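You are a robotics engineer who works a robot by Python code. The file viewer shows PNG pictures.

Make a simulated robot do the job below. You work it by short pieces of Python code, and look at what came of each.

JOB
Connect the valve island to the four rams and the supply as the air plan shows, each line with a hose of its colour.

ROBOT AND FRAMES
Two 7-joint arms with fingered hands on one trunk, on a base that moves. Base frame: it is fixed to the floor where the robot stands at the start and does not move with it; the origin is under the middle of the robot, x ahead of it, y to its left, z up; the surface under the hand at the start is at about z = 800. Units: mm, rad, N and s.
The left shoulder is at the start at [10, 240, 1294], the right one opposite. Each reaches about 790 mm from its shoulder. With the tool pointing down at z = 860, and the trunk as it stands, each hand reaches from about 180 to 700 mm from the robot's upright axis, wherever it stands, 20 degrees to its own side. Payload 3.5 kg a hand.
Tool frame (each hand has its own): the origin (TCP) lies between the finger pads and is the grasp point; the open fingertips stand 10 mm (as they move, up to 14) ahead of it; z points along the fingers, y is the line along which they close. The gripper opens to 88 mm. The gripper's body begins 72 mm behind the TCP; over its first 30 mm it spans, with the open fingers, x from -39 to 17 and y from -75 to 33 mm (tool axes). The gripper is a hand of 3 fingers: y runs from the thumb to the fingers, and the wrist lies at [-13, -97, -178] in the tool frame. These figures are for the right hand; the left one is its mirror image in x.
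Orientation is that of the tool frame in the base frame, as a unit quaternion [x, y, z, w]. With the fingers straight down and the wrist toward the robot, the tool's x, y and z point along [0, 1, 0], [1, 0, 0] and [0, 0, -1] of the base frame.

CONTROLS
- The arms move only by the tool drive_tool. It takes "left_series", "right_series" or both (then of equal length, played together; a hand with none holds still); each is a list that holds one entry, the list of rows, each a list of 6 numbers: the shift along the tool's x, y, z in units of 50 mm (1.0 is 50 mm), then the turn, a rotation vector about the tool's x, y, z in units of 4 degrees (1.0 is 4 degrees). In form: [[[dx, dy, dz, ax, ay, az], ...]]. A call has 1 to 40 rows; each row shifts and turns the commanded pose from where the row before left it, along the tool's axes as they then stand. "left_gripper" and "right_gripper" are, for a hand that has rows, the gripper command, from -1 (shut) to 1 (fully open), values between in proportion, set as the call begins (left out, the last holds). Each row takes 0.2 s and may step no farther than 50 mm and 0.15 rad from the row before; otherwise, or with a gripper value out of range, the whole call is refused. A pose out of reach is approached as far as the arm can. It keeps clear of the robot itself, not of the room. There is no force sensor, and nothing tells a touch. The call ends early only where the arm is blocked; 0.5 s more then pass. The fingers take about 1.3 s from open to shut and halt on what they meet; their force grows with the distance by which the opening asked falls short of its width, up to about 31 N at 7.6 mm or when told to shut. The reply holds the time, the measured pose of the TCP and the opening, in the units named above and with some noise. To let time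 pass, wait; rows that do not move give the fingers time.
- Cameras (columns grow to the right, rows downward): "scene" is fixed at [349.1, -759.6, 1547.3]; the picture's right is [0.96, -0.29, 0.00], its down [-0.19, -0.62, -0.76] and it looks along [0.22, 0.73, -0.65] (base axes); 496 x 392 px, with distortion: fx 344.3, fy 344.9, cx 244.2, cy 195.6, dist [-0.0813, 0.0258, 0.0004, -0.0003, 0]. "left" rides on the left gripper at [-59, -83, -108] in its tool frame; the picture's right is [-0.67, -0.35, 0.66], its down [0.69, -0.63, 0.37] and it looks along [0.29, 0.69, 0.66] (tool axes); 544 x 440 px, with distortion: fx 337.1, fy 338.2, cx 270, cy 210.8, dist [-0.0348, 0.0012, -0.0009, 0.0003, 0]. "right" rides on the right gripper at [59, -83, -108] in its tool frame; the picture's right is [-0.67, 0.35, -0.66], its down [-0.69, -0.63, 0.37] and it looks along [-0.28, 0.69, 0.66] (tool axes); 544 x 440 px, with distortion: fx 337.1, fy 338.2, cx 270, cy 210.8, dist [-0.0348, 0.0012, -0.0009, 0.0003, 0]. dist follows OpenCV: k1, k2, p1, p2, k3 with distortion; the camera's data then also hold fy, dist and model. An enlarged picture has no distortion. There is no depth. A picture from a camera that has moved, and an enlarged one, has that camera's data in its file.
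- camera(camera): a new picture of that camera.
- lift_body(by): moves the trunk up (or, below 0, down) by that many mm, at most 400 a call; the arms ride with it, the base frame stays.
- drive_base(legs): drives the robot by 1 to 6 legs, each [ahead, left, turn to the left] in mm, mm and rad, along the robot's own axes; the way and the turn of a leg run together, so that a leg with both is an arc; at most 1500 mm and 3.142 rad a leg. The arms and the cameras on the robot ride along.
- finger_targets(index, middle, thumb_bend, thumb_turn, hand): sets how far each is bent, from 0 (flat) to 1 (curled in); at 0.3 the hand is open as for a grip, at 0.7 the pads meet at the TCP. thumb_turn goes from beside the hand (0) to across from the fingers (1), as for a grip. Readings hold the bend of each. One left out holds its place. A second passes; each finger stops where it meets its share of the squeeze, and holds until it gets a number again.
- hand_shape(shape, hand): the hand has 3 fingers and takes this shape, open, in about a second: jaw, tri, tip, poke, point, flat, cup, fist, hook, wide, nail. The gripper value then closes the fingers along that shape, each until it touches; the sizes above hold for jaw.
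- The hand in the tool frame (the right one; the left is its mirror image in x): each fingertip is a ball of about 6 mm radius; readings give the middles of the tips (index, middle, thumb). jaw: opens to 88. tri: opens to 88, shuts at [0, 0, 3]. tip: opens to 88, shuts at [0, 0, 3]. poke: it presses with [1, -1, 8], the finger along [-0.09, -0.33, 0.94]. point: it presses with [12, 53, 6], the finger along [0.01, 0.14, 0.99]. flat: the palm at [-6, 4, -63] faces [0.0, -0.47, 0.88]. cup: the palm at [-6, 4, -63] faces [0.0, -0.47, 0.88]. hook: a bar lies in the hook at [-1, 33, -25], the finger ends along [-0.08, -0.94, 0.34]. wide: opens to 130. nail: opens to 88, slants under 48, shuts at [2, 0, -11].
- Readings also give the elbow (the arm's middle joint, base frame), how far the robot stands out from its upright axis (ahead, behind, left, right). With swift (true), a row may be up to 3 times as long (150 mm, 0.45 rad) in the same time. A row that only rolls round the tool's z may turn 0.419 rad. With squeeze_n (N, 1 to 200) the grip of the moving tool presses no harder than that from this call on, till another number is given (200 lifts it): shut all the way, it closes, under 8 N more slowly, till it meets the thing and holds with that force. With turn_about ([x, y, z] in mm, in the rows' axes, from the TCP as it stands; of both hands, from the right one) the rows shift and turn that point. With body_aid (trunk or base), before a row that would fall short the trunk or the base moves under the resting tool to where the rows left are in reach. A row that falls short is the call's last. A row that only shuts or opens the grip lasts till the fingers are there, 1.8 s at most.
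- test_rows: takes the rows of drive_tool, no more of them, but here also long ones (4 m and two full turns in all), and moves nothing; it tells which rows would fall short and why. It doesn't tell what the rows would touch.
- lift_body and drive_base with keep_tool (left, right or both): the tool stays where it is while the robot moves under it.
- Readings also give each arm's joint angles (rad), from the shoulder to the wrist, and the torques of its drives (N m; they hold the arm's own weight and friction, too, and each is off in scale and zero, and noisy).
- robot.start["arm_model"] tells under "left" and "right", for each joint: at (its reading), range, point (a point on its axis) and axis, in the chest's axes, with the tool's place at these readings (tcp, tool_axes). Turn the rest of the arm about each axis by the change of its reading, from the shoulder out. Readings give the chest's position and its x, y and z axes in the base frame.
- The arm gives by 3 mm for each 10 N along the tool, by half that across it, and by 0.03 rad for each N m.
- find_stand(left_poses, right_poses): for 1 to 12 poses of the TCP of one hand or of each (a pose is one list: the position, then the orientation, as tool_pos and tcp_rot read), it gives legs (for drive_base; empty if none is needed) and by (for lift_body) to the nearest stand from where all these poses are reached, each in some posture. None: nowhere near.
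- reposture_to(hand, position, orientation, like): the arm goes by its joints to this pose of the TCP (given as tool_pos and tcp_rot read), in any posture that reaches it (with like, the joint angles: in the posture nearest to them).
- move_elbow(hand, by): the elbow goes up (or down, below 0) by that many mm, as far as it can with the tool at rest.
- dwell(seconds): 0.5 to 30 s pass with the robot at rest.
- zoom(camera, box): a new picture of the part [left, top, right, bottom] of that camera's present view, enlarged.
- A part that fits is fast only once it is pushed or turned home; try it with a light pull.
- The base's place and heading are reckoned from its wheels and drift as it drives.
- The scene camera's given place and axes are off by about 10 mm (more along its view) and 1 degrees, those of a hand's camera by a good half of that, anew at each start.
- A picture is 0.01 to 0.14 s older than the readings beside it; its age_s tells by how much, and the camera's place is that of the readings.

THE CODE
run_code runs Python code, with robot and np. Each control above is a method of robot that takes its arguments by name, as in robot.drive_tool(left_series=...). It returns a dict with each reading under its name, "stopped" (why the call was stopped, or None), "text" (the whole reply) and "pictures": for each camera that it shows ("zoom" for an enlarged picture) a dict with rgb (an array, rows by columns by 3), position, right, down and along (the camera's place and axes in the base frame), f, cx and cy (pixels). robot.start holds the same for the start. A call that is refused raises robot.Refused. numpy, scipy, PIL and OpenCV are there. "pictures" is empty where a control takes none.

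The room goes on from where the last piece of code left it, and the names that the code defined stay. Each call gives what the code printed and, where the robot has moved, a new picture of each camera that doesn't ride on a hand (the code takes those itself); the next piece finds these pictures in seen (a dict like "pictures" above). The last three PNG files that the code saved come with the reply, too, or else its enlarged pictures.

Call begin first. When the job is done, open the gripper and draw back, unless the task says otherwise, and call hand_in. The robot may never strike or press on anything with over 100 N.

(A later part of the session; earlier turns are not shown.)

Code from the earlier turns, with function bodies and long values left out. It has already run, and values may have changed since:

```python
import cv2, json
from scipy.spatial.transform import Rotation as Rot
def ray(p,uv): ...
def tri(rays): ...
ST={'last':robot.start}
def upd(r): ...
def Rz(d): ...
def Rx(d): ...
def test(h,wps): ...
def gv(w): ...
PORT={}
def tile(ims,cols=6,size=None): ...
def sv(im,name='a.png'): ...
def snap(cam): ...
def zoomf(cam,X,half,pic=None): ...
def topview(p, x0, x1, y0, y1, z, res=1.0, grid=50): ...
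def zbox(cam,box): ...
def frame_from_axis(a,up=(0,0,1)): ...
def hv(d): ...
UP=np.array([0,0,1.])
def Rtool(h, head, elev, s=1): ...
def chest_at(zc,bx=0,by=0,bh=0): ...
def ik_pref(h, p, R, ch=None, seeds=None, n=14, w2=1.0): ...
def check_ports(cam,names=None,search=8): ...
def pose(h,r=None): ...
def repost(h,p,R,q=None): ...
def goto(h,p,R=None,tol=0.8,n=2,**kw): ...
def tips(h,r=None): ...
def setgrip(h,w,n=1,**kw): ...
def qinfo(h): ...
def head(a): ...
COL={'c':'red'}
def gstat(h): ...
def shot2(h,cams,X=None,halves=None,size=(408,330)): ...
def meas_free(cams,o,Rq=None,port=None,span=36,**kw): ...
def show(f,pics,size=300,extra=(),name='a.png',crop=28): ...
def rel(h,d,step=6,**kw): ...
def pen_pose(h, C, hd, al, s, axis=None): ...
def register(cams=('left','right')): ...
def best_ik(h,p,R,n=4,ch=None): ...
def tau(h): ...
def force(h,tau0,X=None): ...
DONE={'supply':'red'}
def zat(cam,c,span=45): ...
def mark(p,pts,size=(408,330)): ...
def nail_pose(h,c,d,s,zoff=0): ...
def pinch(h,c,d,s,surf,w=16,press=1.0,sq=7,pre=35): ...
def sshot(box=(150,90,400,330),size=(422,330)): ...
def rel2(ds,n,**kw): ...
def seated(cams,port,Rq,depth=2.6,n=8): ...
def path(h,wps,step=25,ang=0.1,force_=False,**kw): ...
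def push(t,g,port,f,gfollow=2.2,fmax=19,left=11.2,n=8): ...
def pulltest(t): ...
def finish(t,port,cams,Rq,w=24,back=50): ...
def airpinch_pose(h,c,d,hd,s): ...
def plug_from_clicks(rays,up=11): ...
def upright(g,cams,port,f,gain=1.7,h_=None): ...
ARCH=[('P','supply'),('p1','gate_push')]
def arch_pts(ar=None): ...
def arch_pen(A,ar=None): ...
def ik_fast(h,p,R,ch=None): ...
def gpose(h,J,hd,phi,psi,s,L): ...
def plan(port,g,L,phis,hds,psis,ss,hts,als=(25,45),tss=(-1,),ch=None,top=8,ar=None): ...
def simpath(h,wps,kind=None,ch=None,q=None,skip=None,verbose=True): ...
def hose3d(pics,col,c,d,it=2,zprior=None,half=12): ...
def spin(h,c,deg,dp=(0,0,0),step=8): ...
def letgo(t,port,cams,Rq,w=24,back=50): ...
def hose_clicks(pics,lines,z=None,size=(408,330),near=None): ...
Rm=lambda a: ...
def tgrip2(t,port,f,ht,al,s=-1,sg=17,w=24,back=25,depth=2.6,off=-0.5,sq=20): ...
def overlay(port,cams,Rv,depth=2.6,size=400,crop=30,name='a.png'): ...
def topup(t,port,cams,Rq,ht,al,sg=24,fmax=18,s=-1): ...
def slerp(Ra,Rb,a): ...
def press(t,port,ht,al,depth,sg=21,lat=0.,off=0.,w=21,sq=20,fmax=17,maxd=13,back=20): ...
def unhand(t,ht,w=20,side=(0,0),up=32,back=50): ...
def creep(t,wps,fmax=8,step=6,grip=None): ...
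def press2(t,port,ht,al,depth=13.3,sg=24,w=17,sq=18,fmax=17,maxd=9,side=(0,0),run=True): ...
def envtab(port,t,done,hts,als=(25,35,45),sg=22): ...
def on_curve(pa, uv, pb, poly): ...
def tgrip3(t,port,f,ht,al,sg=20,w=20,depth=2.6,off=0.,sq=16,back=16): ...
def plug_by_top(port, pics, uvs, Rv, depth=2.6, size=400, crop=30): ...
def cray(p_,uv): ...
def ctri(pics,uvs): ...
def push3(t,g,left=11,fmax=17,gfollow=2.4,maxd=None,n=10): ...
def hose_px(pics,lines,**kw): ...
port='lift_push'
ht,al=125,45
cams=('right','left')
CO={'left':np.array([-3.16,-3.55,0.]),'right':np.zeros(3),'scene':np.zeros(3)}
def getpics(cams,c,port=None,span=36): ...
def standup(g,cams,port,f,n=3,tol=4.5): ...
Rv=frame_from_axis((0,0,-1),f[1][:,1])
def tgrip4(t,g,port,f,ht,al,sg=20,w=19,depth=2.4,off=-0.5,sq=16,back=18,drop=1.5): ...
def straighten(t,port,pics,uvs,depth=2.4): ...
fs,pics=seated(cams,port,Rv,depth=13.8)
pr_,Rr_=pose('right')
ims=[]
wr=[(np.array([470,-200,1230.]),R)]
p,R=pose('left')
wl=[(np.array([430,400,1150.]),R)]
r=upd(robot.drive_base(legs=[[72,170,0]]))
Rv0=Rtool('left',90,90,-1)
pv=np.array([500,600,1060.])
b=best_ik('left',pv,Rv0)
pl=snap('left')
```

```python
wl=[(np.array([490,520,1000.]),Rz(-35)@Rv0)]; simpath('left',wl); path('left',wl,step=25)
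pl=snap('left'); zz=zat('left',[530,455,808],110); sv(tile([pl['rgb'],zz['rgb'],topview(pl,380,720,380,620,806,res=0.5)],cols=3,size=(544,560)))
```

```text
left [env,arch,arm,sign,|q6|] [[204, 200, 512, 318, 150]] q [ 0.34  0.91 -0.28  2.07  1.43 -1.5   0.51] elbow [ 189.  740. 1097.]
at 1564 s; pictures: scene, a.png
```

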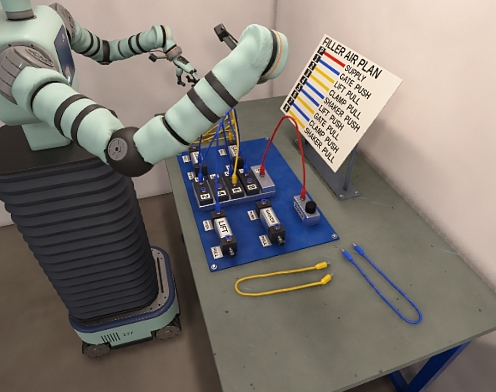

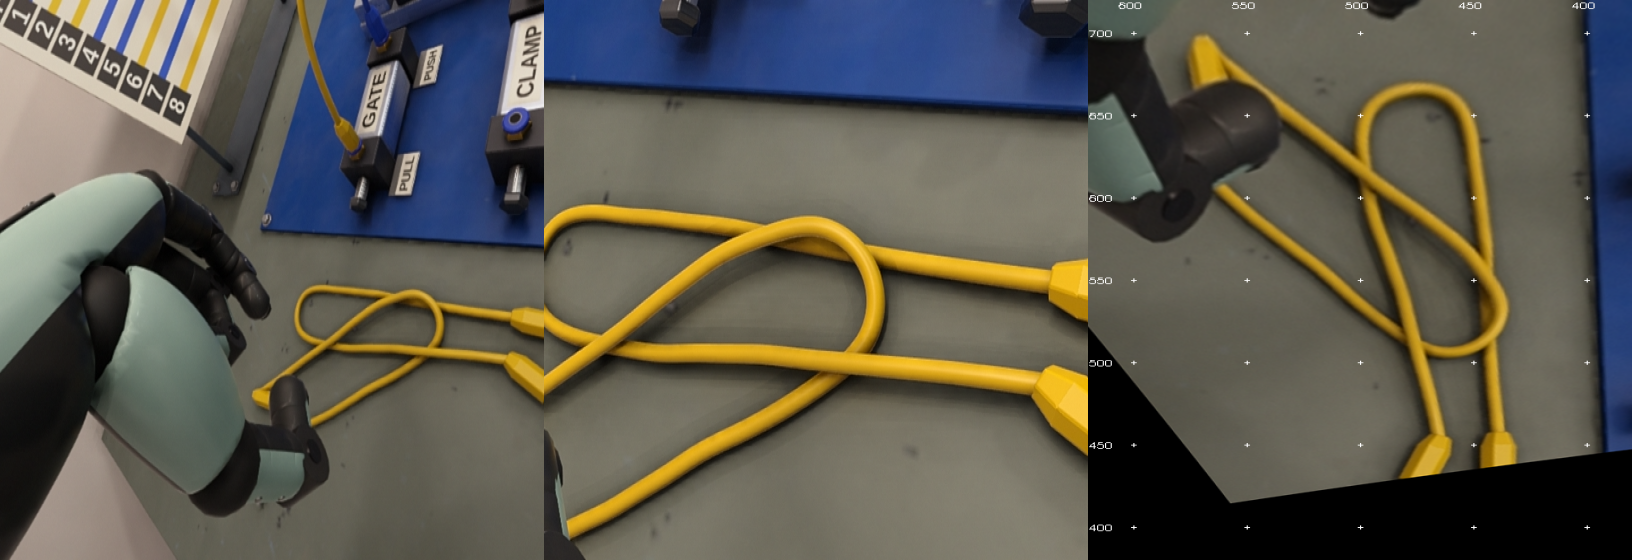

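```python
COL['c']='yellow'
r=upd(robot.lift_body(by=-120.,keep_tool='both')); print(r['stopped'],r['chest position'],qinfo('right'))
c0=np.array([666,472,804.]); p_,R_=nail_pose('left',c0,hv(92),-1)
wl=[(p_+[-10,10,95],R_)]; simpath('left',wl+[(p_,R_)]); path('left',wl,step=20)
pp=[zat('left',c0,50)]; c,d=hose3d(pp,'yellow',c0,hv(92),zprior=804,half=6)
ims=[mark(pp[0],[c,c+d*10,c-d*10],size=(480,400))]
if np.linalg.norm(c-c0)<6:
    pinch('left',c,d*[1,1,0],-1,800.5,w=17); rel('left',[0,0,20],step=6)
    ims.append(cv2.resize(snap('left')['rgb'],(480,400)))
sv(tile(ims,cols=2))
```

```text
None [67.6, 270.8, 1178.0] right q [ 1.08  1.15 -0.04  1.32  2.85 -2.29  1.13] margin 0.02 elbow [318.7, -199.7, 1162.2]
left [env,arch,arm,sign,|q6|] [[96, 94, 473, 150, 162], [1, 51, 477, 150, 130]] q [ 0.76  0.53 -0.62  1.35  0.75 -1.3   1.07] elbow [319. 625. 981.]
hose at [668.6 472.1 804. ] head 82.9 pitch 3.7 views [13] sv 0.00
tips [[685.5, 470.4, 809.2], [655.2, 474.6, 810.7]]
w 0.1 tips [[-3.1, 4.5, -10.0], [7.8, -3.0, -42.8], [-1.2, -9.8, -11.3]] gap -1.4
at 1576 s; pictures: scene, a.png
```

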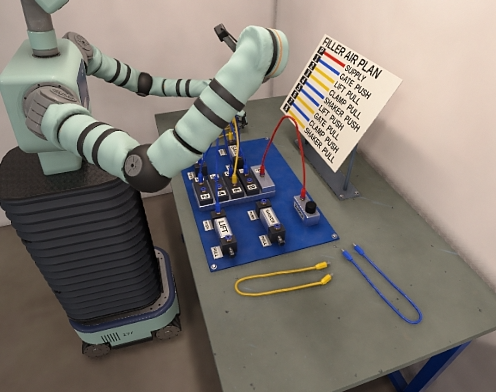

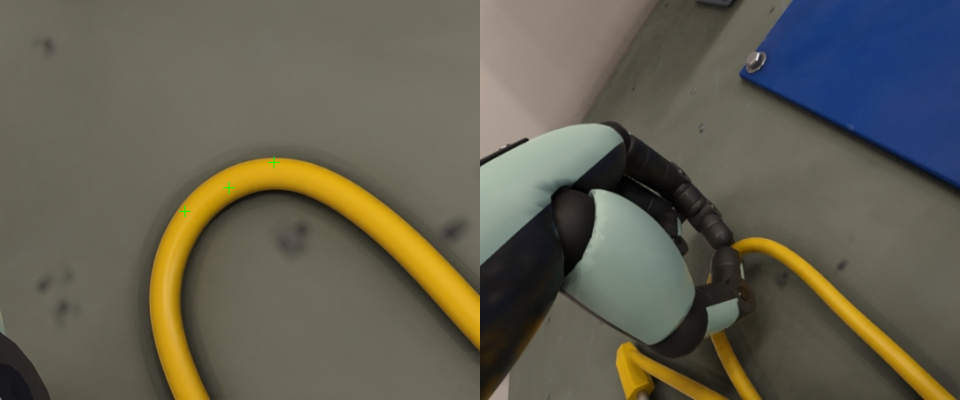

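```python
p,R=pose('left')
wl=[(np.array([690,490,890.]),R),(np.array([680,520,980.]),R),(np.array([640,540,1060.]),R),(np.array([610,545,1130.]),R)]; simpath('left',wl)
path('left',wl[:2],step=10); ims=[snap('left')['rgb']]
path('left',wl[2:3],step=10); ims.append(snap('left')['rgb'])
r=upd(robot.lift_body(by=95.,keep_tool='both')); print(r['stopped'],r['chest position'])
path('left',wl[3:],step=10); upd(robot.dwell(seconds=1)); ims.append(snap('left')['rgb']); sv(tile(ims,cols=3,size=(520,420))); print(gstat('left'))
```

```text
left [env,arch,arm,sign,|q6|] [[45, 83, 482, 126, 131], [124, 129, 485, 138, 150], [211, 191, 484, 193, 173], [253, 249, 487, 253, 193]] q [ 1.11  1.05 -0.36  1.78  1.77 -2.03  1.24] elbow [ 335.  724. 1145.]
None [45.0, 268.8, 1274.6]
w 0.1 tips [[-3.1, 4.5, -10.0], [6.6, -1.5, -50.3], [-1.2, -9.8, -11.3]] gap -0.7
at 1590 s; pictures: scene, a.png
```

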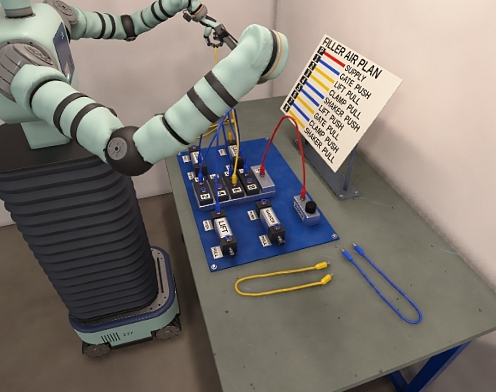

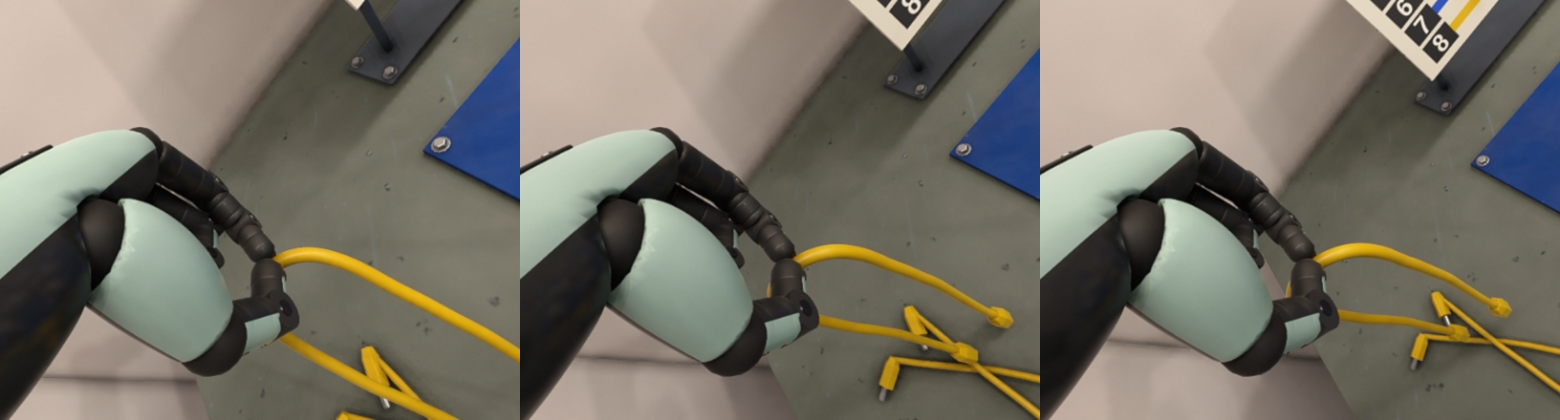

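```python
p,R=pose('left'); R1=Rtool('left',100,90,-1); path('left',[(np.array([560,520,1165.]),R1)],step=12)
r=upd(robot.drive_base(legs=[[-66,-158,0]],keep_tool='left')); print(r['stopped'],r['robot x, y, heading'],pose('left')[0],pose('right')[0],qinfo('left'),qinfo('right'))
wl=[(np.array([430,440,1165.]),R1),(np.array([400,300,1165.]),R1),(np.array([405,175,1160.]),R1),(np.array([460,170,1155.]),R1),(np.array([498,144,1140.]),R1)]
simpath('left',wl); print(test('left',wl).split('\n')[0])
port='p3'; ht,al=75,42
pT,RT=pen_pose('right',PORT[port]+[0,0,31],ht,al,-1)
p,R=pose('right'); wr=[(np.array([430,-120,1150.]),slerp(R,RT,0.5)),(np.array([420,-40,1000.]),RT),(np.array([435,25,935.]),RT),(np.array([475,55,912.]),RT),(pT,RT)]
simpath('right',wr,skip=port); print(test('right',wr).split('\n')[0])
```

```text
None [-2.9, 113.1, 0.02] [ 559.868  523.706 1164.   ] [ 474.22 -187.54 1230.2 ] left q [ 0.86  1.07 -0.28  1.56  1.5  -1.83  1.07] margin 0.96 elbow [210.8, 587.5, 1216.3] right q [ 0.82  0.96  0.04  1.34  2.63 -2.25  0.96] margin 0.23 elbow [232.7, -338.8, 1197.2]
left [env,arch,arm,sign,|q6|] [[322, 246, 513, 346, 185], [292, 158, 396, 423, 203], [279, 105, 292, 436, 233], [270, 66, 267, 384, 238], [253, 45, 230, 344, 232]] q [ 1.33  0.49 -0.94  1.76  1.6  -2.32  2.26] elbow [ 333.  407. 1236.]
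every row is in reach
right [env,arch,arm,sign,|q6|] [[270, 157, 508, 406, 184], [111, 55, 468, 365, 154], [47, 3, 445, 339, 126], [43, -10, 433, 298, 114], [8, 5, 384, 272, 101]] q [ 0.21 -0.12 -0.26  1.6   0.33 -1.01  1.09] elbow [107. -75. 984.]
every row is in reach
at 1596 s; pictures: scene
```

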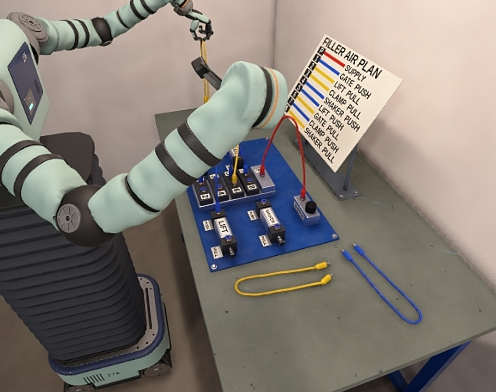

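```python
wr=[(np.array([420,-120,1150.]),slerp(R,RT,0.5)),(np.array([395,-40,1010.]),RT),(np.array([405,25,945.]),RT)]; simpath('right',wr); path('right',wr,step=25,grip=gv(20)); print(qinfo('right'))
register(('right',))
path('left',wl[:3],step=10); upd(robot.dwell(seconds=2))
o_,pic_=check_ports('left',search=7); print({k:v[:2].round(1).tolist() for k,v in o_.items()})
pr=snap('right'); pl=snap('left'); zs=zbox('scene',(140,90,290,230)); sv(tile([pl['rgb'],pr['rgb'],zs['rgb']],cols=3,size=(544,440)))
```

```text
right [env,arch,arm,sign,|q6|] [[270, 160, 509, 409, 184], [127, 74, 459, 392, 159], [67, 34, 428, 370, 130]] q [-0.1   0.07 -0.23  2.16  0.6  -1.3   1.12] elbow [  16. -137.  971.]
right q [-0.05  0.23 -0.32  2.16  0.6  -1.26  1.3 ] margin 0.35 elbow [30.6, -186.9, 977.2]
right 5 [4.7 2.7]; drift {'d': array([-2.082, -0.022,  0.   ]), 'th': np.float64(-0.04384393241176337)} rms 0.13
{'p4': [-0.6, -0.5], 'p8': [-0.4, -0.7], 'clamp_pull': [-0.2, -0.3], 'shaker_push': [-0.5, -0.9]}
at 1613 s; pictures: scene, a.png
```

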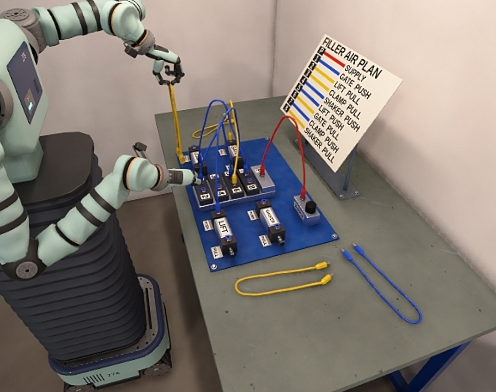

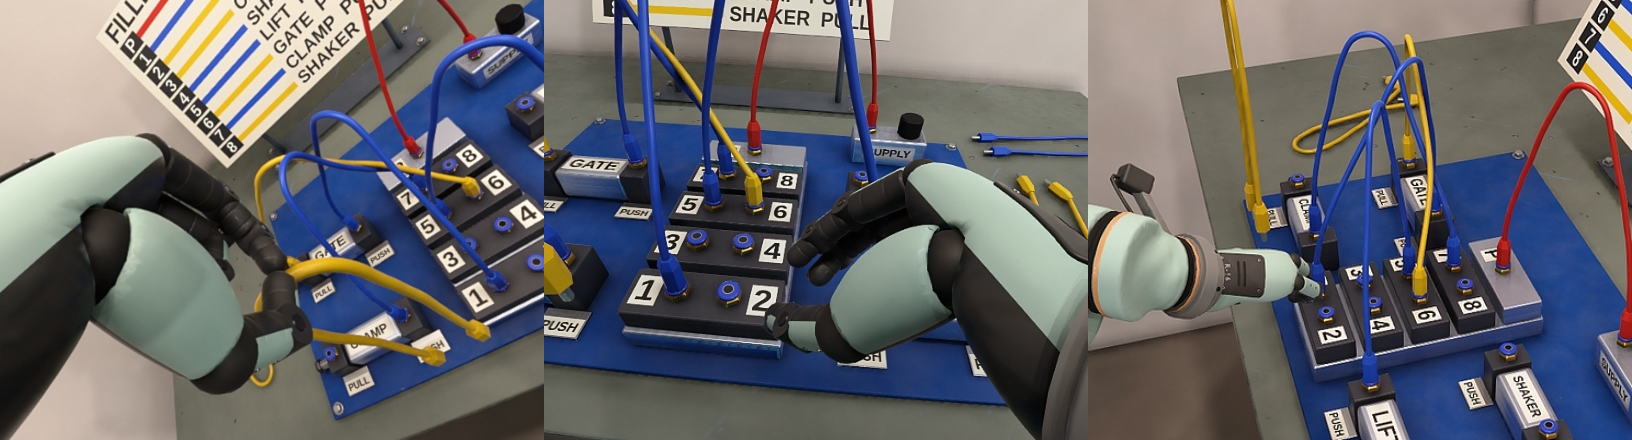

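```python
sc=np.array(zs['rgb'].shape[1::-1])/[544,440]; P0=pose('left')[0]
A,e=tri([ray(pl,(478,331)),ray(zs,np.array([173,216])*sc)]); print('A',(A-P0).round(1),np.round(e,1))
B,e=tri([ray(pl,(433,356)),ray(zs,np.array([165,191])*sc)]); print('B',(B-P0).round(1),np.round(e,1))
oA=A-P0-[0,0,24]
wl=[(np.array([455,152,905.])-oA,R1),(np.array([490,142,895.])-oA,R1),(np.array([502,124,888.])-oA,R1)]; simpath('left',wl); path('left',wl,step=6); upd(robot.dwell(seconds=2))
X=PORT[port]+[0,0,35]; ims=[]
for cm in ('left','right','scene'): ims.append(mark(zat(cm,X,55),[PORT[port],PORT[port]+[0,0,27]],size=(520,420)))
sv(tile(ims,cols=3))
```

```text
A [   0.7  -22.1 -223.5] [0.8 0.8]
B [  -2.5   20.2 -220.8] [1.8 1.8]
left [env,arch,arm,sign,|q6|] [[269, 67, 173, 388, 230], [256, 43, 178, 353, 224], [248, 39, 175, 339, 221]] q [ 1.35  0.52 -0.98  1.73  1.56 -2.21  2.2 ] elbow [ 326.  410. 1245.]
at 1619 s; pictures: scene, a.png
```

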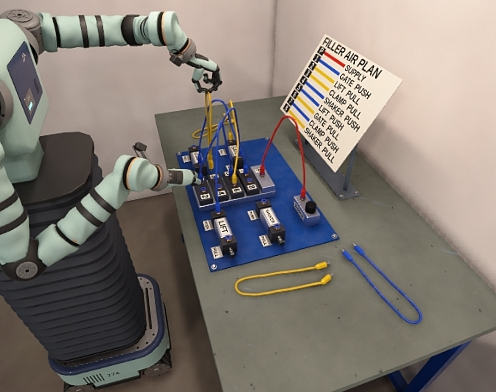

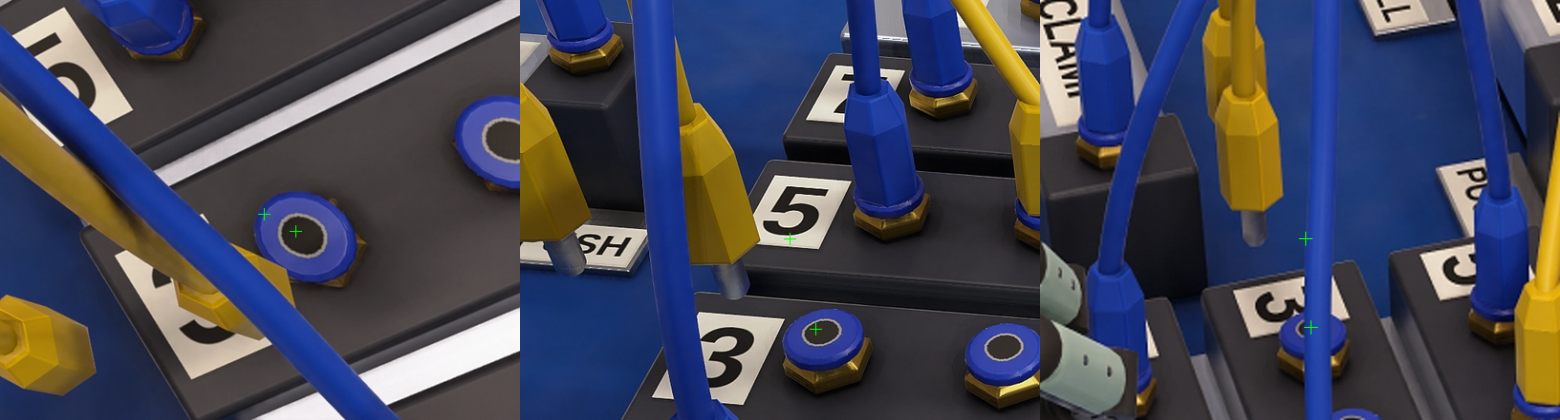

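```python
X,e=tri([ray(zat('right',PORT[port]+[0,0,35],55),np.array([735-520,292])*[544/520,442/420]),ray(zat('scene',PORT[port]+[0,0,35],55),np.array([1254-1040,240])*[496/520,388/420])]); print((X-PORT[port]).round(1),e)
d=PORT[port]+[0,0,20]-X; rel('left',d*[1.2,1.2,1],step=4)
wr=[(np.array([440,40,930.]),RT),(np.array([470,58,915.]),RT)]; path('right',wr,step=8); upd(robot.dwell(seconds=1.5))
cams=('right','scene','left')
f,pics=meas_free(cams,PORT[port]+[0,0,34],port=port,dp=3.5); show(f,pics,size=400,extra=[PORT[port]])
```

```text
[-11.7   7.9  22.6] [np.float64(0.49809883757037093), np.float64(0.4980988375702727)]
right aligned [0.2 0.3 0.3]; left aligned [0.1 0.4 0.1]; 
 shoulder [500.7 126.3 906.2] tilt [-0.3  1.8] score [0.06 0.12 0.  ] shift 0.1 tip-port [-1.8  4.  31.5]
at 1626 s; pictures: scene, a.png
```

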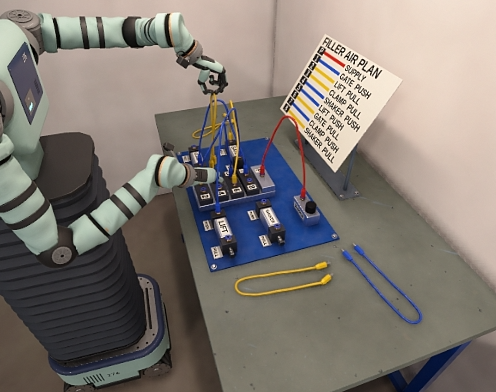

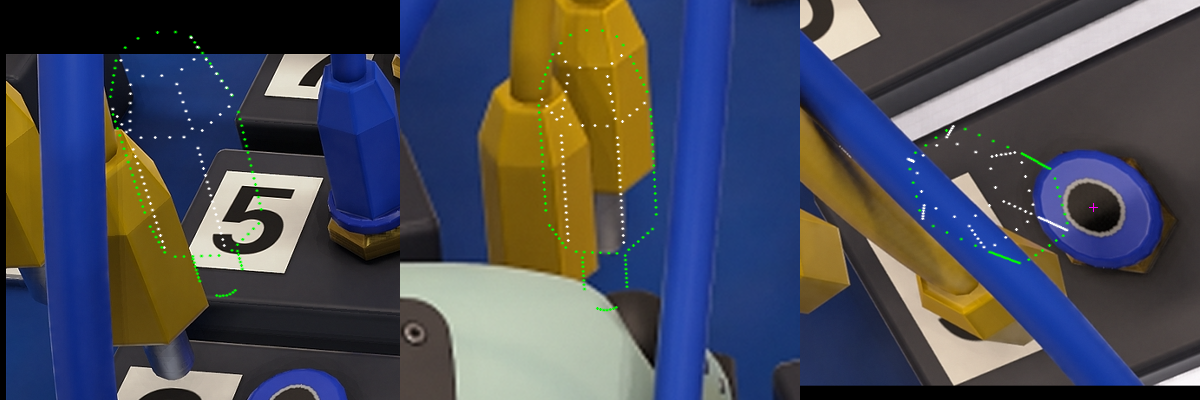

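```python
p,R=pose('left'); print(p)
R2=Rx(-10)@R1
wl=[(np.array([505,160,1135.]),R1),(np.array([501,166,1133.]),R2)]; simpath('left',wl); path('left',wl,step=5,ang=0.04); upd(robot.dwell(seconds=2))
X=PORT[port]+[0,8,30]; pp=[zat(cm,X,50) for cm in cams]
sv(tile([mark(p_,[PORT[port],PORT[port]+[0,0,20]],size=(520,420)) for p_ in pp],cols=3))
```

```text
[ 515.846  136.602 1133.9  ]
left [env,arch,arm,sign,|q6|] [[248, 33, 146, 330, 217], [249, 29, 151, 336, 203]] q [ 1.24  0.64 -0.89  1.85  1.49 -2.03  2.13] elbow [ 314.  453. 1227.]
at 1632 s; pictures: scene, a.png
```

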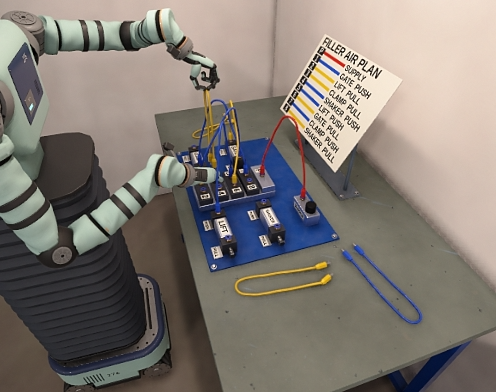

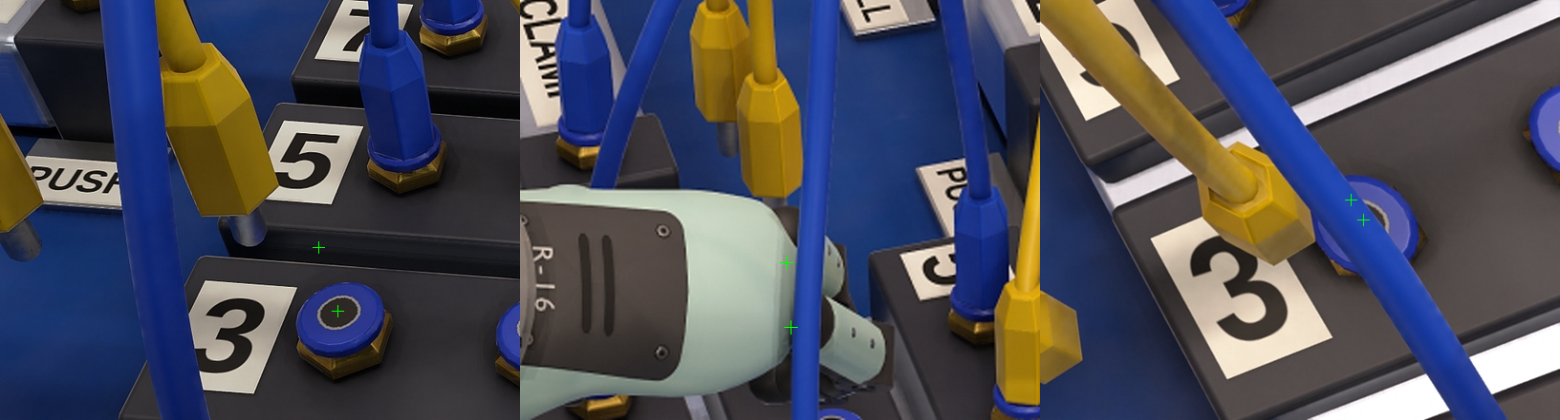

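```python
f,pics=meas_free(cams,PORT[port]+[-1,12,37],port=port,dp=2.5)
p,R=pose('left'); path('left',[(p+[0,-1,-4],Rx(-14)@R)],step=3,ang=0.03); upd(robot.dwell(seconds=2))
f,pics=meas_free(cams,f[0]+[0,-9,-5],f[1],port=port,dp=3); show(f,pics,size=400,extra=[PORT[port]])
```

```text
right aligned [0.1 0.3 0.2]; 
 shoulder [502.2 135.2 896.5] tilt [-0.3 -0.2] score [0.5  0.32 0.11] shift 0.4 tip-port [-0.3 12.4 21.7]
right aligned [-0.4  0.5 -0. ]; left aligned [-0.3 -0.3 -0. ]; 
 shoulder [499.2 129.2 896.8] tilt [0.4 0.3] score [0.09 0.26 0.02] shift 0.3 tip-port [-3.1  6.5 22.1]
at 1636 s; pictures: scene, a.png
```

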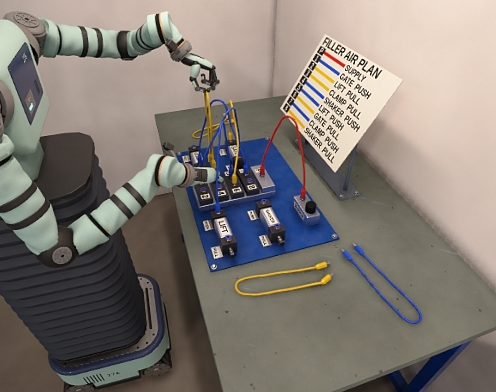

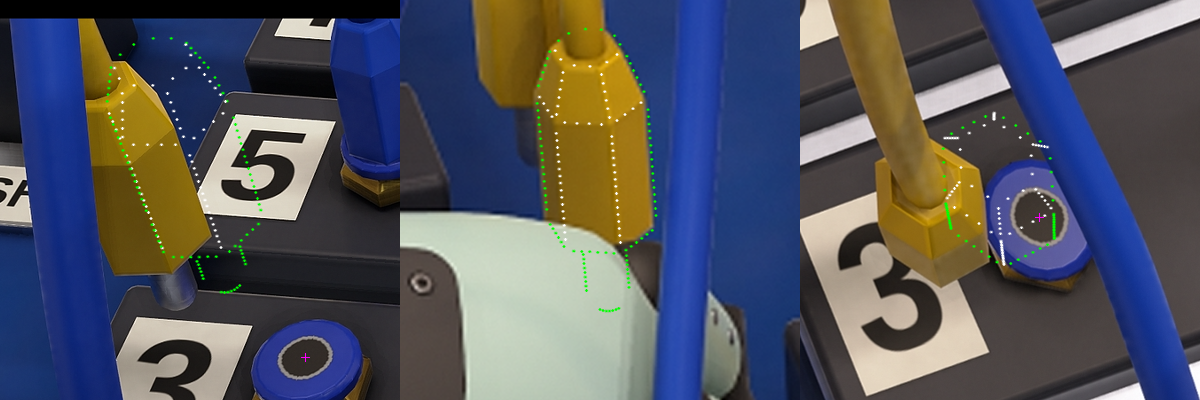

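```python
pl=snap('left'); zl=zoomf('left',np.array([503,135,1020.]),110,pl); zs=zat('scene',[505,130,1010],130); pr=snap('right')
sv(tile([zl['rgb'],zs['rgb'],pr['rgb']],cols=3,size=(600,490))); print(pose('left')[0])
```

```text
[ 500.568  164.714 1129.2  ]
at 1636 s; pictures: a.png
```

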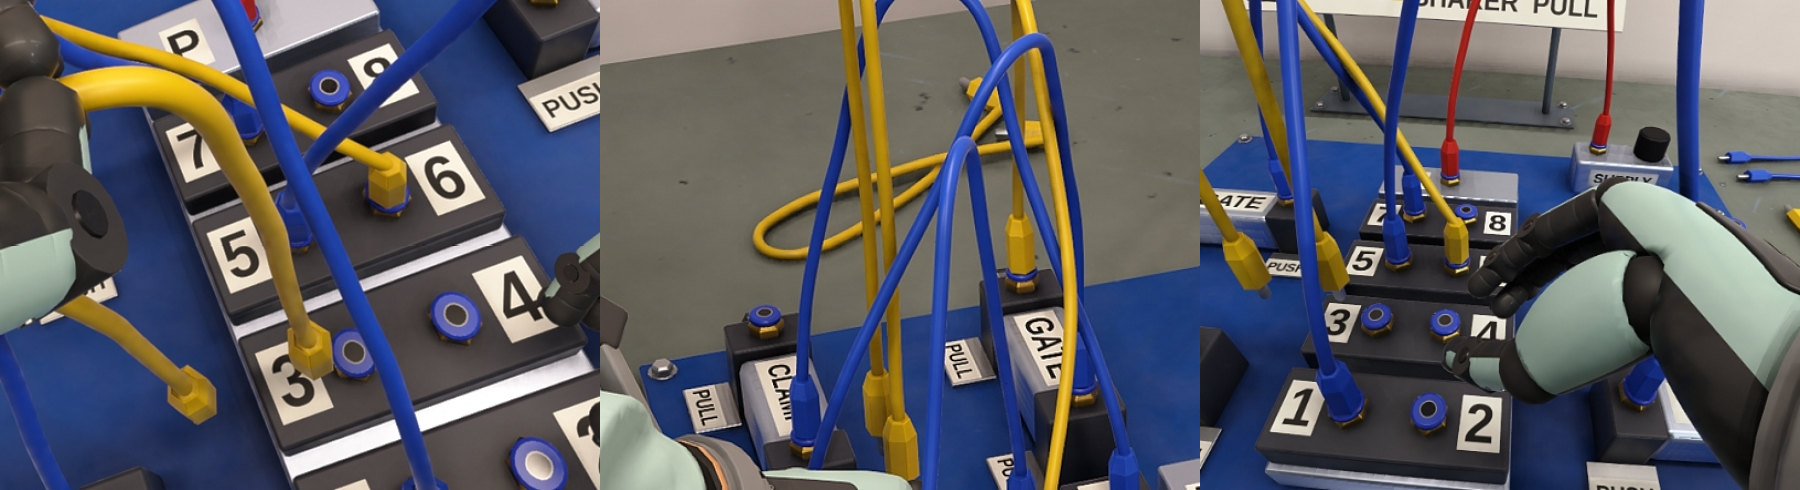

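```python
p,R=pose('left'); path('left',[(p+[0,-9,-11],Rx(14)@R)],step=3,ang=0.03); upd(robot.dwell(seconds=2))
cams=('right','left')
f,pics=meas_free(('right','scene','left'),PORT[port]+[0,8,23],frame_from_axis((0,0,-1),f[1][:,1]),port=port,dp=3.5); show(f,pics,size=400,extra=[PORT[port]])
```

```text
right aligned [-0.4  0.5 -0. ]; 
 shoulder [503.9 138.4 883. ] tilt [-2.9  0.2] score [0.11 0.04 0.05] shift 0.1 tip-port [ 0.8 15.7  8.3]
at 1640 s; pictures: scene, a.png
```

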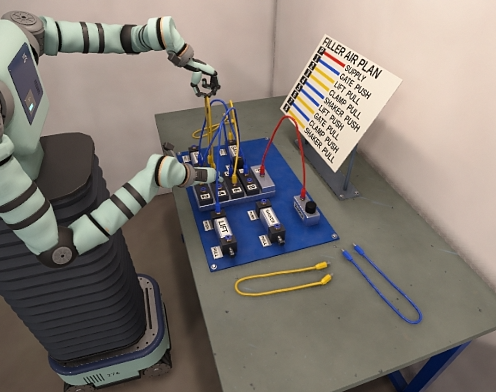

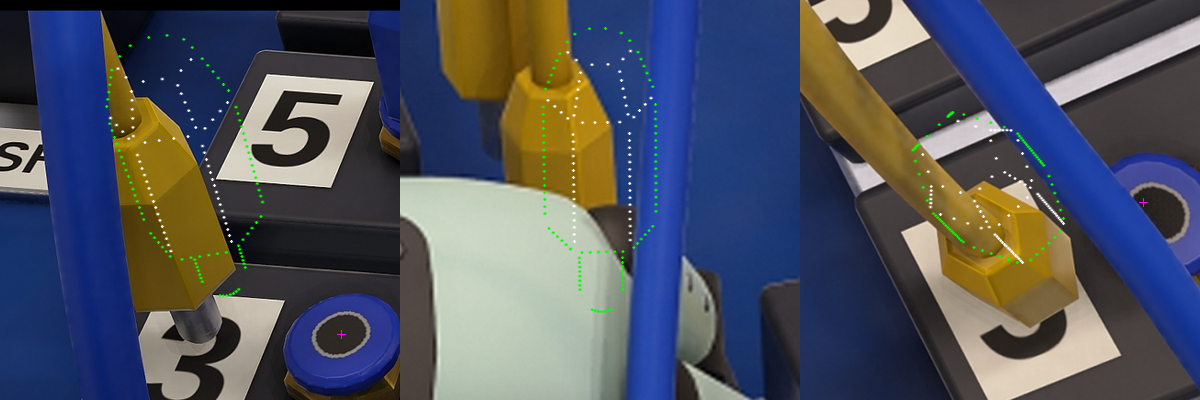

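```python
setgrip('left',0,n=2,squeeze_n=16); print(gstat('left'))
p,R=pose('left'); path('left',[(p+[2,0,6],R),(p+[3,0,5],Rx(-20)@R)],step=3,ang=0.03); upd(robot.dwell(seconds=2))
def tipclick(port,cams,dz=20,span=45,size=(520,420)):
    pp=[zat(cm,PORT[port]+[0,0,dz],span) for cm in cams]
    sv(tile([mark(p_,[PORT[port],PORT[port]+[0,0,10]],size=size) for p_ in pp],cols=len(pp))); return pp
pp=tipclick(port,('right','scene','left'))
```

```text
w 0.1 tips [[-3.1, 4.3, -8.6], [6.5, -1.9, -48.7], [-2.3, -7.6, -11.3]] gap -3.2
at 1650 s; pictures: scene, a.png
```

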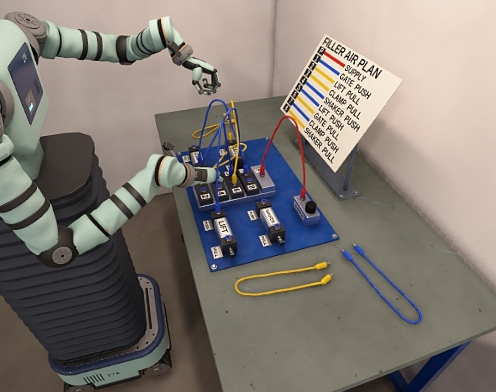

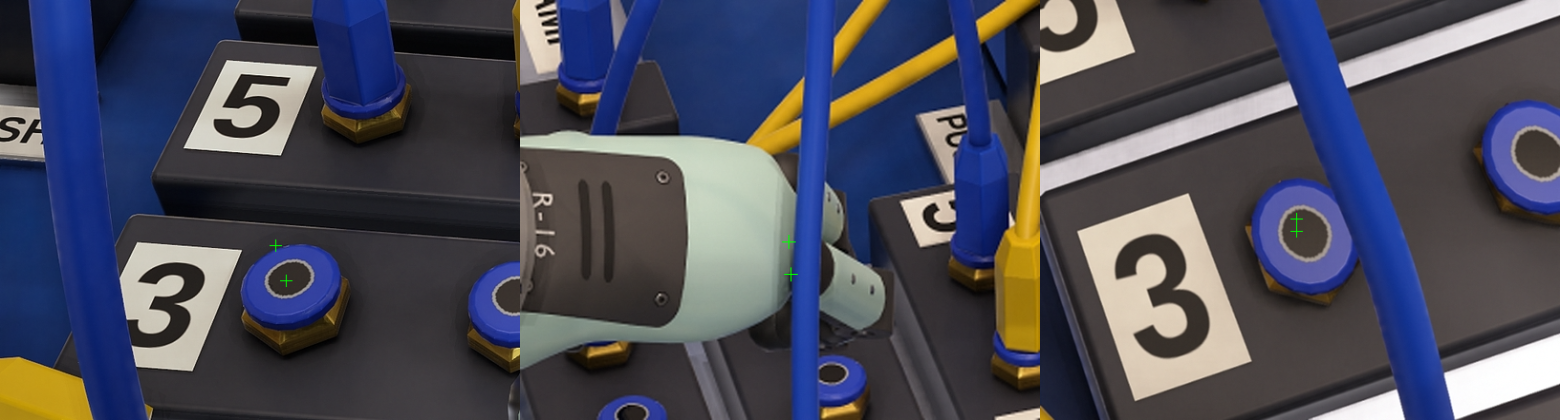

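```python
p,R=pose('right'); path('right',[(np.array([430,35,935.]),R),(np.array([395,30,975.]),R)],step=12)
p,R=pose('left'); path('left',[(np.array([470,230,1190.]),Rx(10)@R1)],step=15)
pl=snap('left'); pr=snap('right'); zs=zbox('scene',(170,100,280,210))
zl=zoomf('left',np.array([520,210,850.]),150,pl)
sv(tile([zl['rgb'],pr['rgb'],zs['rgb']],cols=3,size=(600,490)))
```

```text
at 1659 s; pictures: scene, a.png
```

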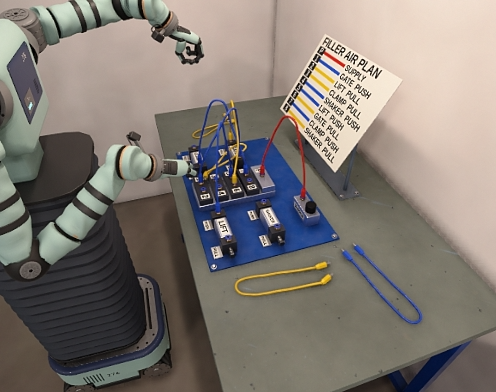

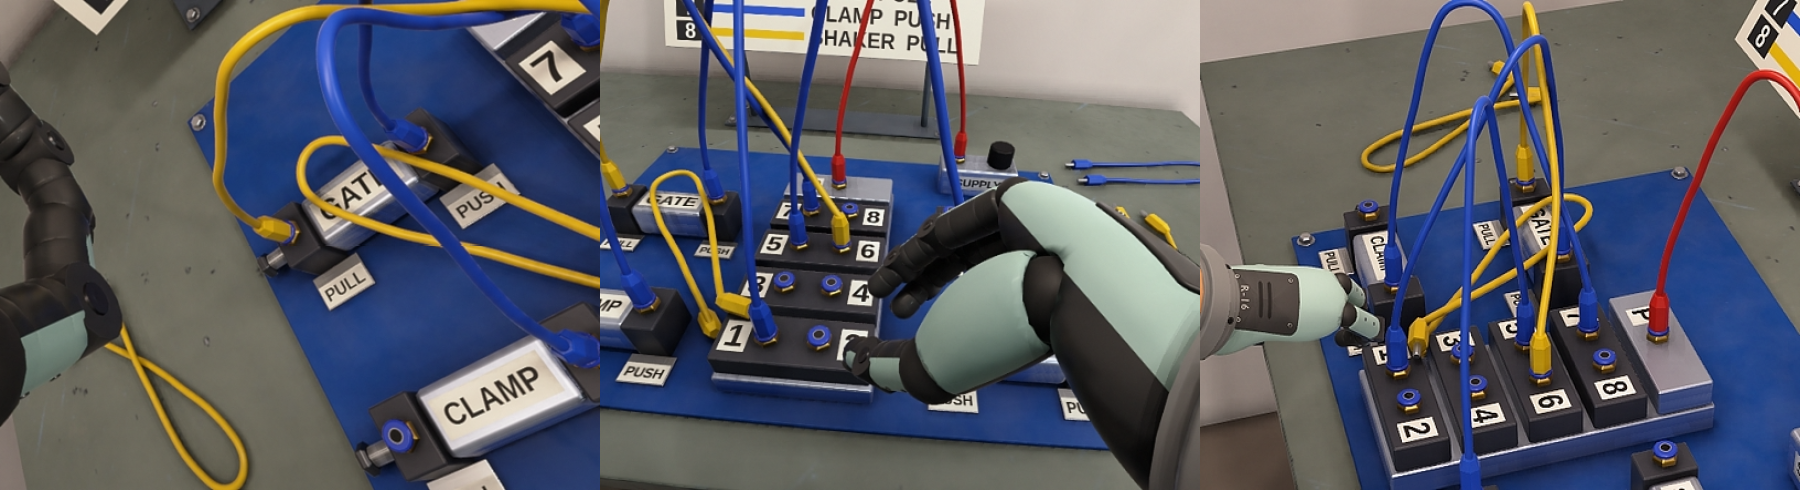

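```python
s1=np.array(zl['rgb'].shape[1::-1])/[600,490]; s2=np.array(zs['rgb'].shape[1::-1])/[600,490]
poly=[(np.array(u)-[1200,0])*s2 for u in ((1500,228),(1530,210),(1560,198),(1580,198),(1589,207),(1585,220),(1565,233),(1530,255))]
for u in ((400,232),(310,195),(301,172),(310,150),(335,140),(400,157)): print(on_curve(zl,np.array(u)*s1,zs,poly))
for bx,by,zc in ((0,113,1272),(90,200,1272),(90,200,1180),(90,300,1150),(110,130,1180)):
    ch=chest_at(zc,bx,by); o=[]
    for s in (1,-1):
        p_,R_=nail_pose('left',(648,285,862),hv(125),s)
        if R_[0,1]<0:
            b=ik_pref('left',p_,R_,ch=ch,n=10); print(bx,by,zc,s,[(round(x[0],2),x[1].round(2).tolist(),x[2].round().tolist()) for x in b[:1]])
```

```text
(array([564., 272., 857.]), np.float64(2.4))
(array([620., 314., 847.]), np.float64(0.1))
(array([637., 310., 851.]), np.float64(0.0))
(array([642., 292., 861.]), np.float64(0.2))
(array([642., 277., 850.]), np.float64(0.1))
(array([585., 237., 893.]), np.float64(0.3))
0 113 1272 1 []
90 200 1272 1 []
90 200 1180 1 []
90 300 1150 1 []
110 130 1180 1 [(np.float64(0.57), [1.27, 0.31, -0.61, 0.4, 2.23, -2.38, -1.37], [457.0, 370.0, 1090.0])]
at 1659 s; pictures: none, as the robot has not moved
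```

```python
p,R=pose('left'); Rk=Rtool('left',38,90,-1); print(Rk.round(2))
wl=[(np.array([460,380,1170.]),slerp(R,Rk,0.6)),(np.array([500,420,1000.]),Rk),(np.array([530,340,915.]),Rk)]; simpath('left',wl+[(np.array([548,250,880.]),Rk),(np.array([548,250,845.]),Rk)]); path('left',wl,step=15,grip=gv(16))
pl=snap('left'); c0=np.array([545,245,850.]); pp=[zat(cm,c0,75) for cm in ('left','right','scene')]
sv(tile([mark(p_,[c0],size=(540,440)) for p_ in pp],cols=3))
```

```text
[[ 0.79  0.62  0.  ]
 [ 0.62 -0.79  0.  ]
 [ 0.    0.   -1.  ]]
left [env,arch,arm,sign,|q6|] [[302, 114, 214, 389, 180], [149, 108, 343, 292, 159], [58, 25, 304, 245, 140], [25, 9, 224, 227, 126], [11, 12, 224, 229, 116]] q [ 0.67  0.32 -0.43  1.04  1.26 -1.16 -0.37] elbow [ 226.  417. 1061.]
at 1668 s; pictures: scene, a.png
```

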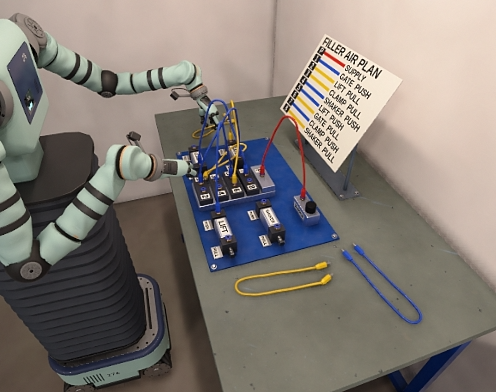

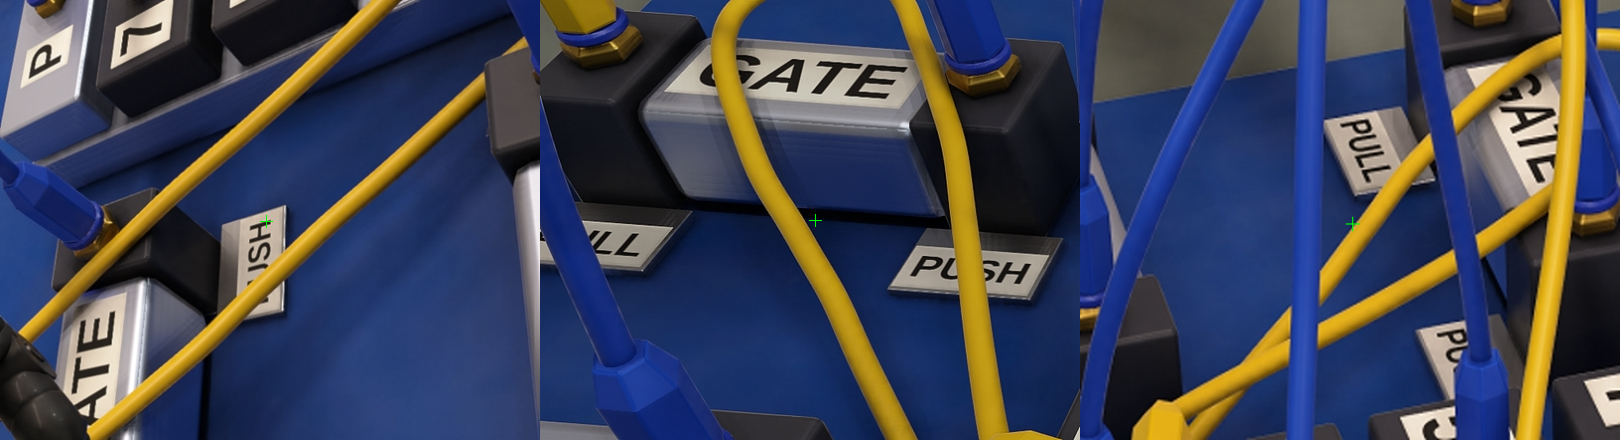

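```python
c,d=hose_clicks(pp,[((262,287),(360,190)),((248,205),(290,295)),((268,245),(335,155))],size=(540,440),near=np.array([548,252,845.]))
d=d*np.sign(d[0]); print(c,head(d),np.degrees(np.arcsin(d[2])))
pg,Rp_=nail_pose('left',c,d,-1); simpath('left',[(pg+[-8,15,45],Rp_),(pg+[0,0,25],Rp_),(pg,Rp_)])
path('left',[(pg+[-8,30,55],Rp_),(pg+[0,0,28],Rp_)],step=8)
pp=[zat(cm,c,45) for cm in ('left','right','scene')]
sv(tile([mark(p_,[c,c+d*15,c-d*15],size=(540,440)) for p_ in pp],cols=3))
```

```text
hose [547.4 253.8 838.9] [-0.7  -0.7  -0.15] sv 0.86
[547.416 253.835 838.853] 45.21920690672684 8.779169657104696
left [env,arch,arm,sign,|q6|] [[26, 19, 229, 232, 127], [6, 9, 216, 226, 120], [5, 11, 217, 229, 111]] q [ 0.63  0.3  -0.39  1.07  1.12 -1.11 -0.26] elbow [ 216.  413. 1049.]
at 1671 s; pictures: scene, a.png
```

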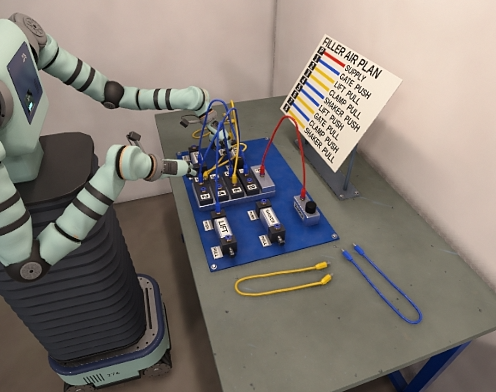

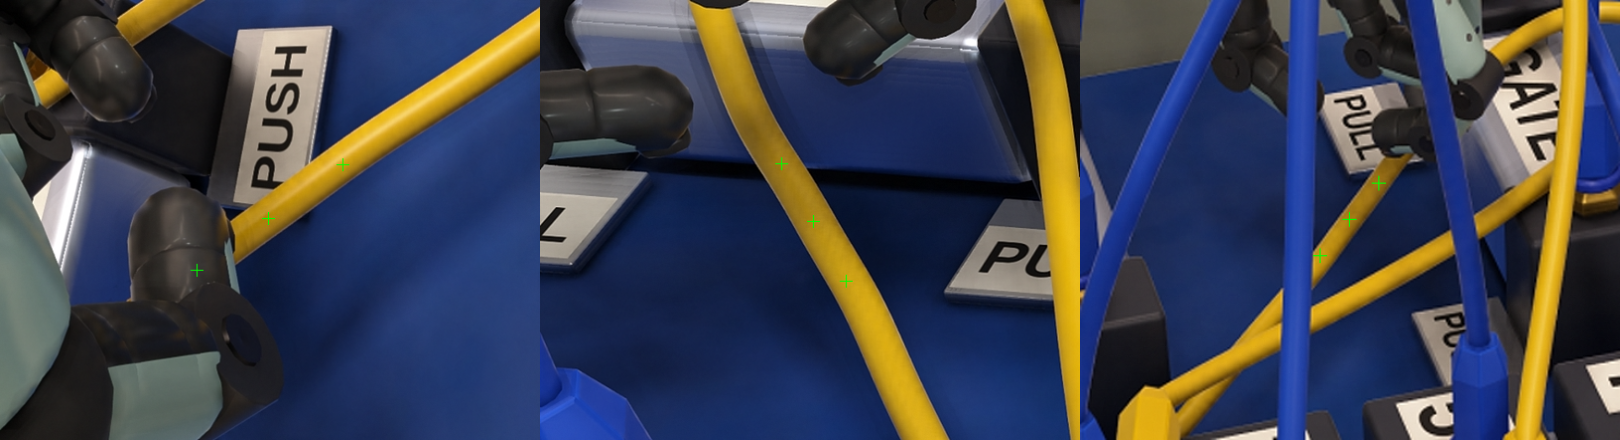

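```python
ST['tf']=tau('left'); ok=creep('left',[(pg+[0,0,12],Rp_),(pg+[0,0,-0.5],Rp_)],fmax=7,step=4)
if ok:
    goto('left',pg+[0,0,-0.5],Rp_,step=4,n=1); print((tips('left')-c).round(1).tolist()); setgrip('left',0,n=2,squeeze_n=7); print(gstat('left')); rel('left',[0,4,15],step=4)
ims=[]; shot2('left',('left','right','scene'),halves=(130,60,22),size=(540,440)); sv(tile(ims,cols=3))
```

```text
F [ 2. -1. -2.] err [-0.9 -1.   0.7]; F [ 1. -0. -0.] err [0.9 0.9 0.6]; 
[[9.4, -10.0, 2.9], [5.1, 9.2, 31.6], [-11.1, 11.3, 3.4]]
w 0.0 tips [[-3.1, 5.3, -9.7], [7.1, -3.5, -42.6], [-2.0, -8.8, -12.0]] gap -2.3
at 1677 s; pictures: scene, a.png
```

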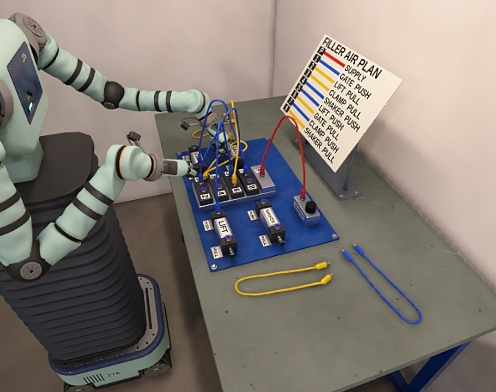

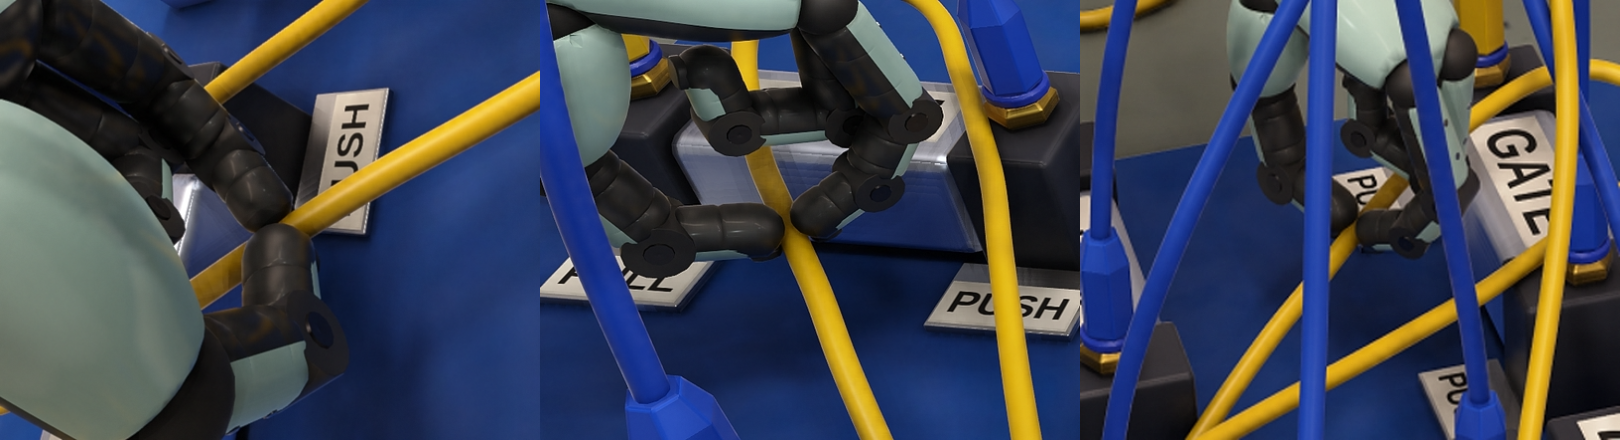

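```python
p,R=pose('left')
wl=[(np.array([525,262,880.]),R),(np.array([505,290,895.]),Rz(-8)@R),(np.array([495,345,905.]),Rz(0)@R)]; simpath('left',wl); path('left',wl,step=6)
ims=[]; sshot((170,100,280,210),(520,440)); ims.append(snap('right')['rgb'])
wl=[(np.array([505,410,910.]),Rz(25)@R),(np.array([520,470,915.]),Rz(40)@R)]; simpath('left',wl); path('left',wl,step=8)
sshot((170,80,280,190),(520,440)); sv(tile(ims,cols=3,size=(520,440)))
```

```text
left [env,arch,arm,sign,|q6|] [[21, 20, 220, 237, 123], [46, 43, 240, 259, 134], [46, 57, 270, 274, 138]] q [ 0.43  0.58 -0.29  1.55  1.35 -1.38 -0.08] elbow [ 161.  504. 1051.]
left [env,arch,arm,sign,|q6|] [[64, 55, 310, 261, 135], [102, 106, 343, 257, 135]] q [ 0.37  0.62 -0.11  1.54  0.99 -1.35  0.46] elbow [ 141.  521. 1051.]
at 1688 s; pictures: scene, a.png
```

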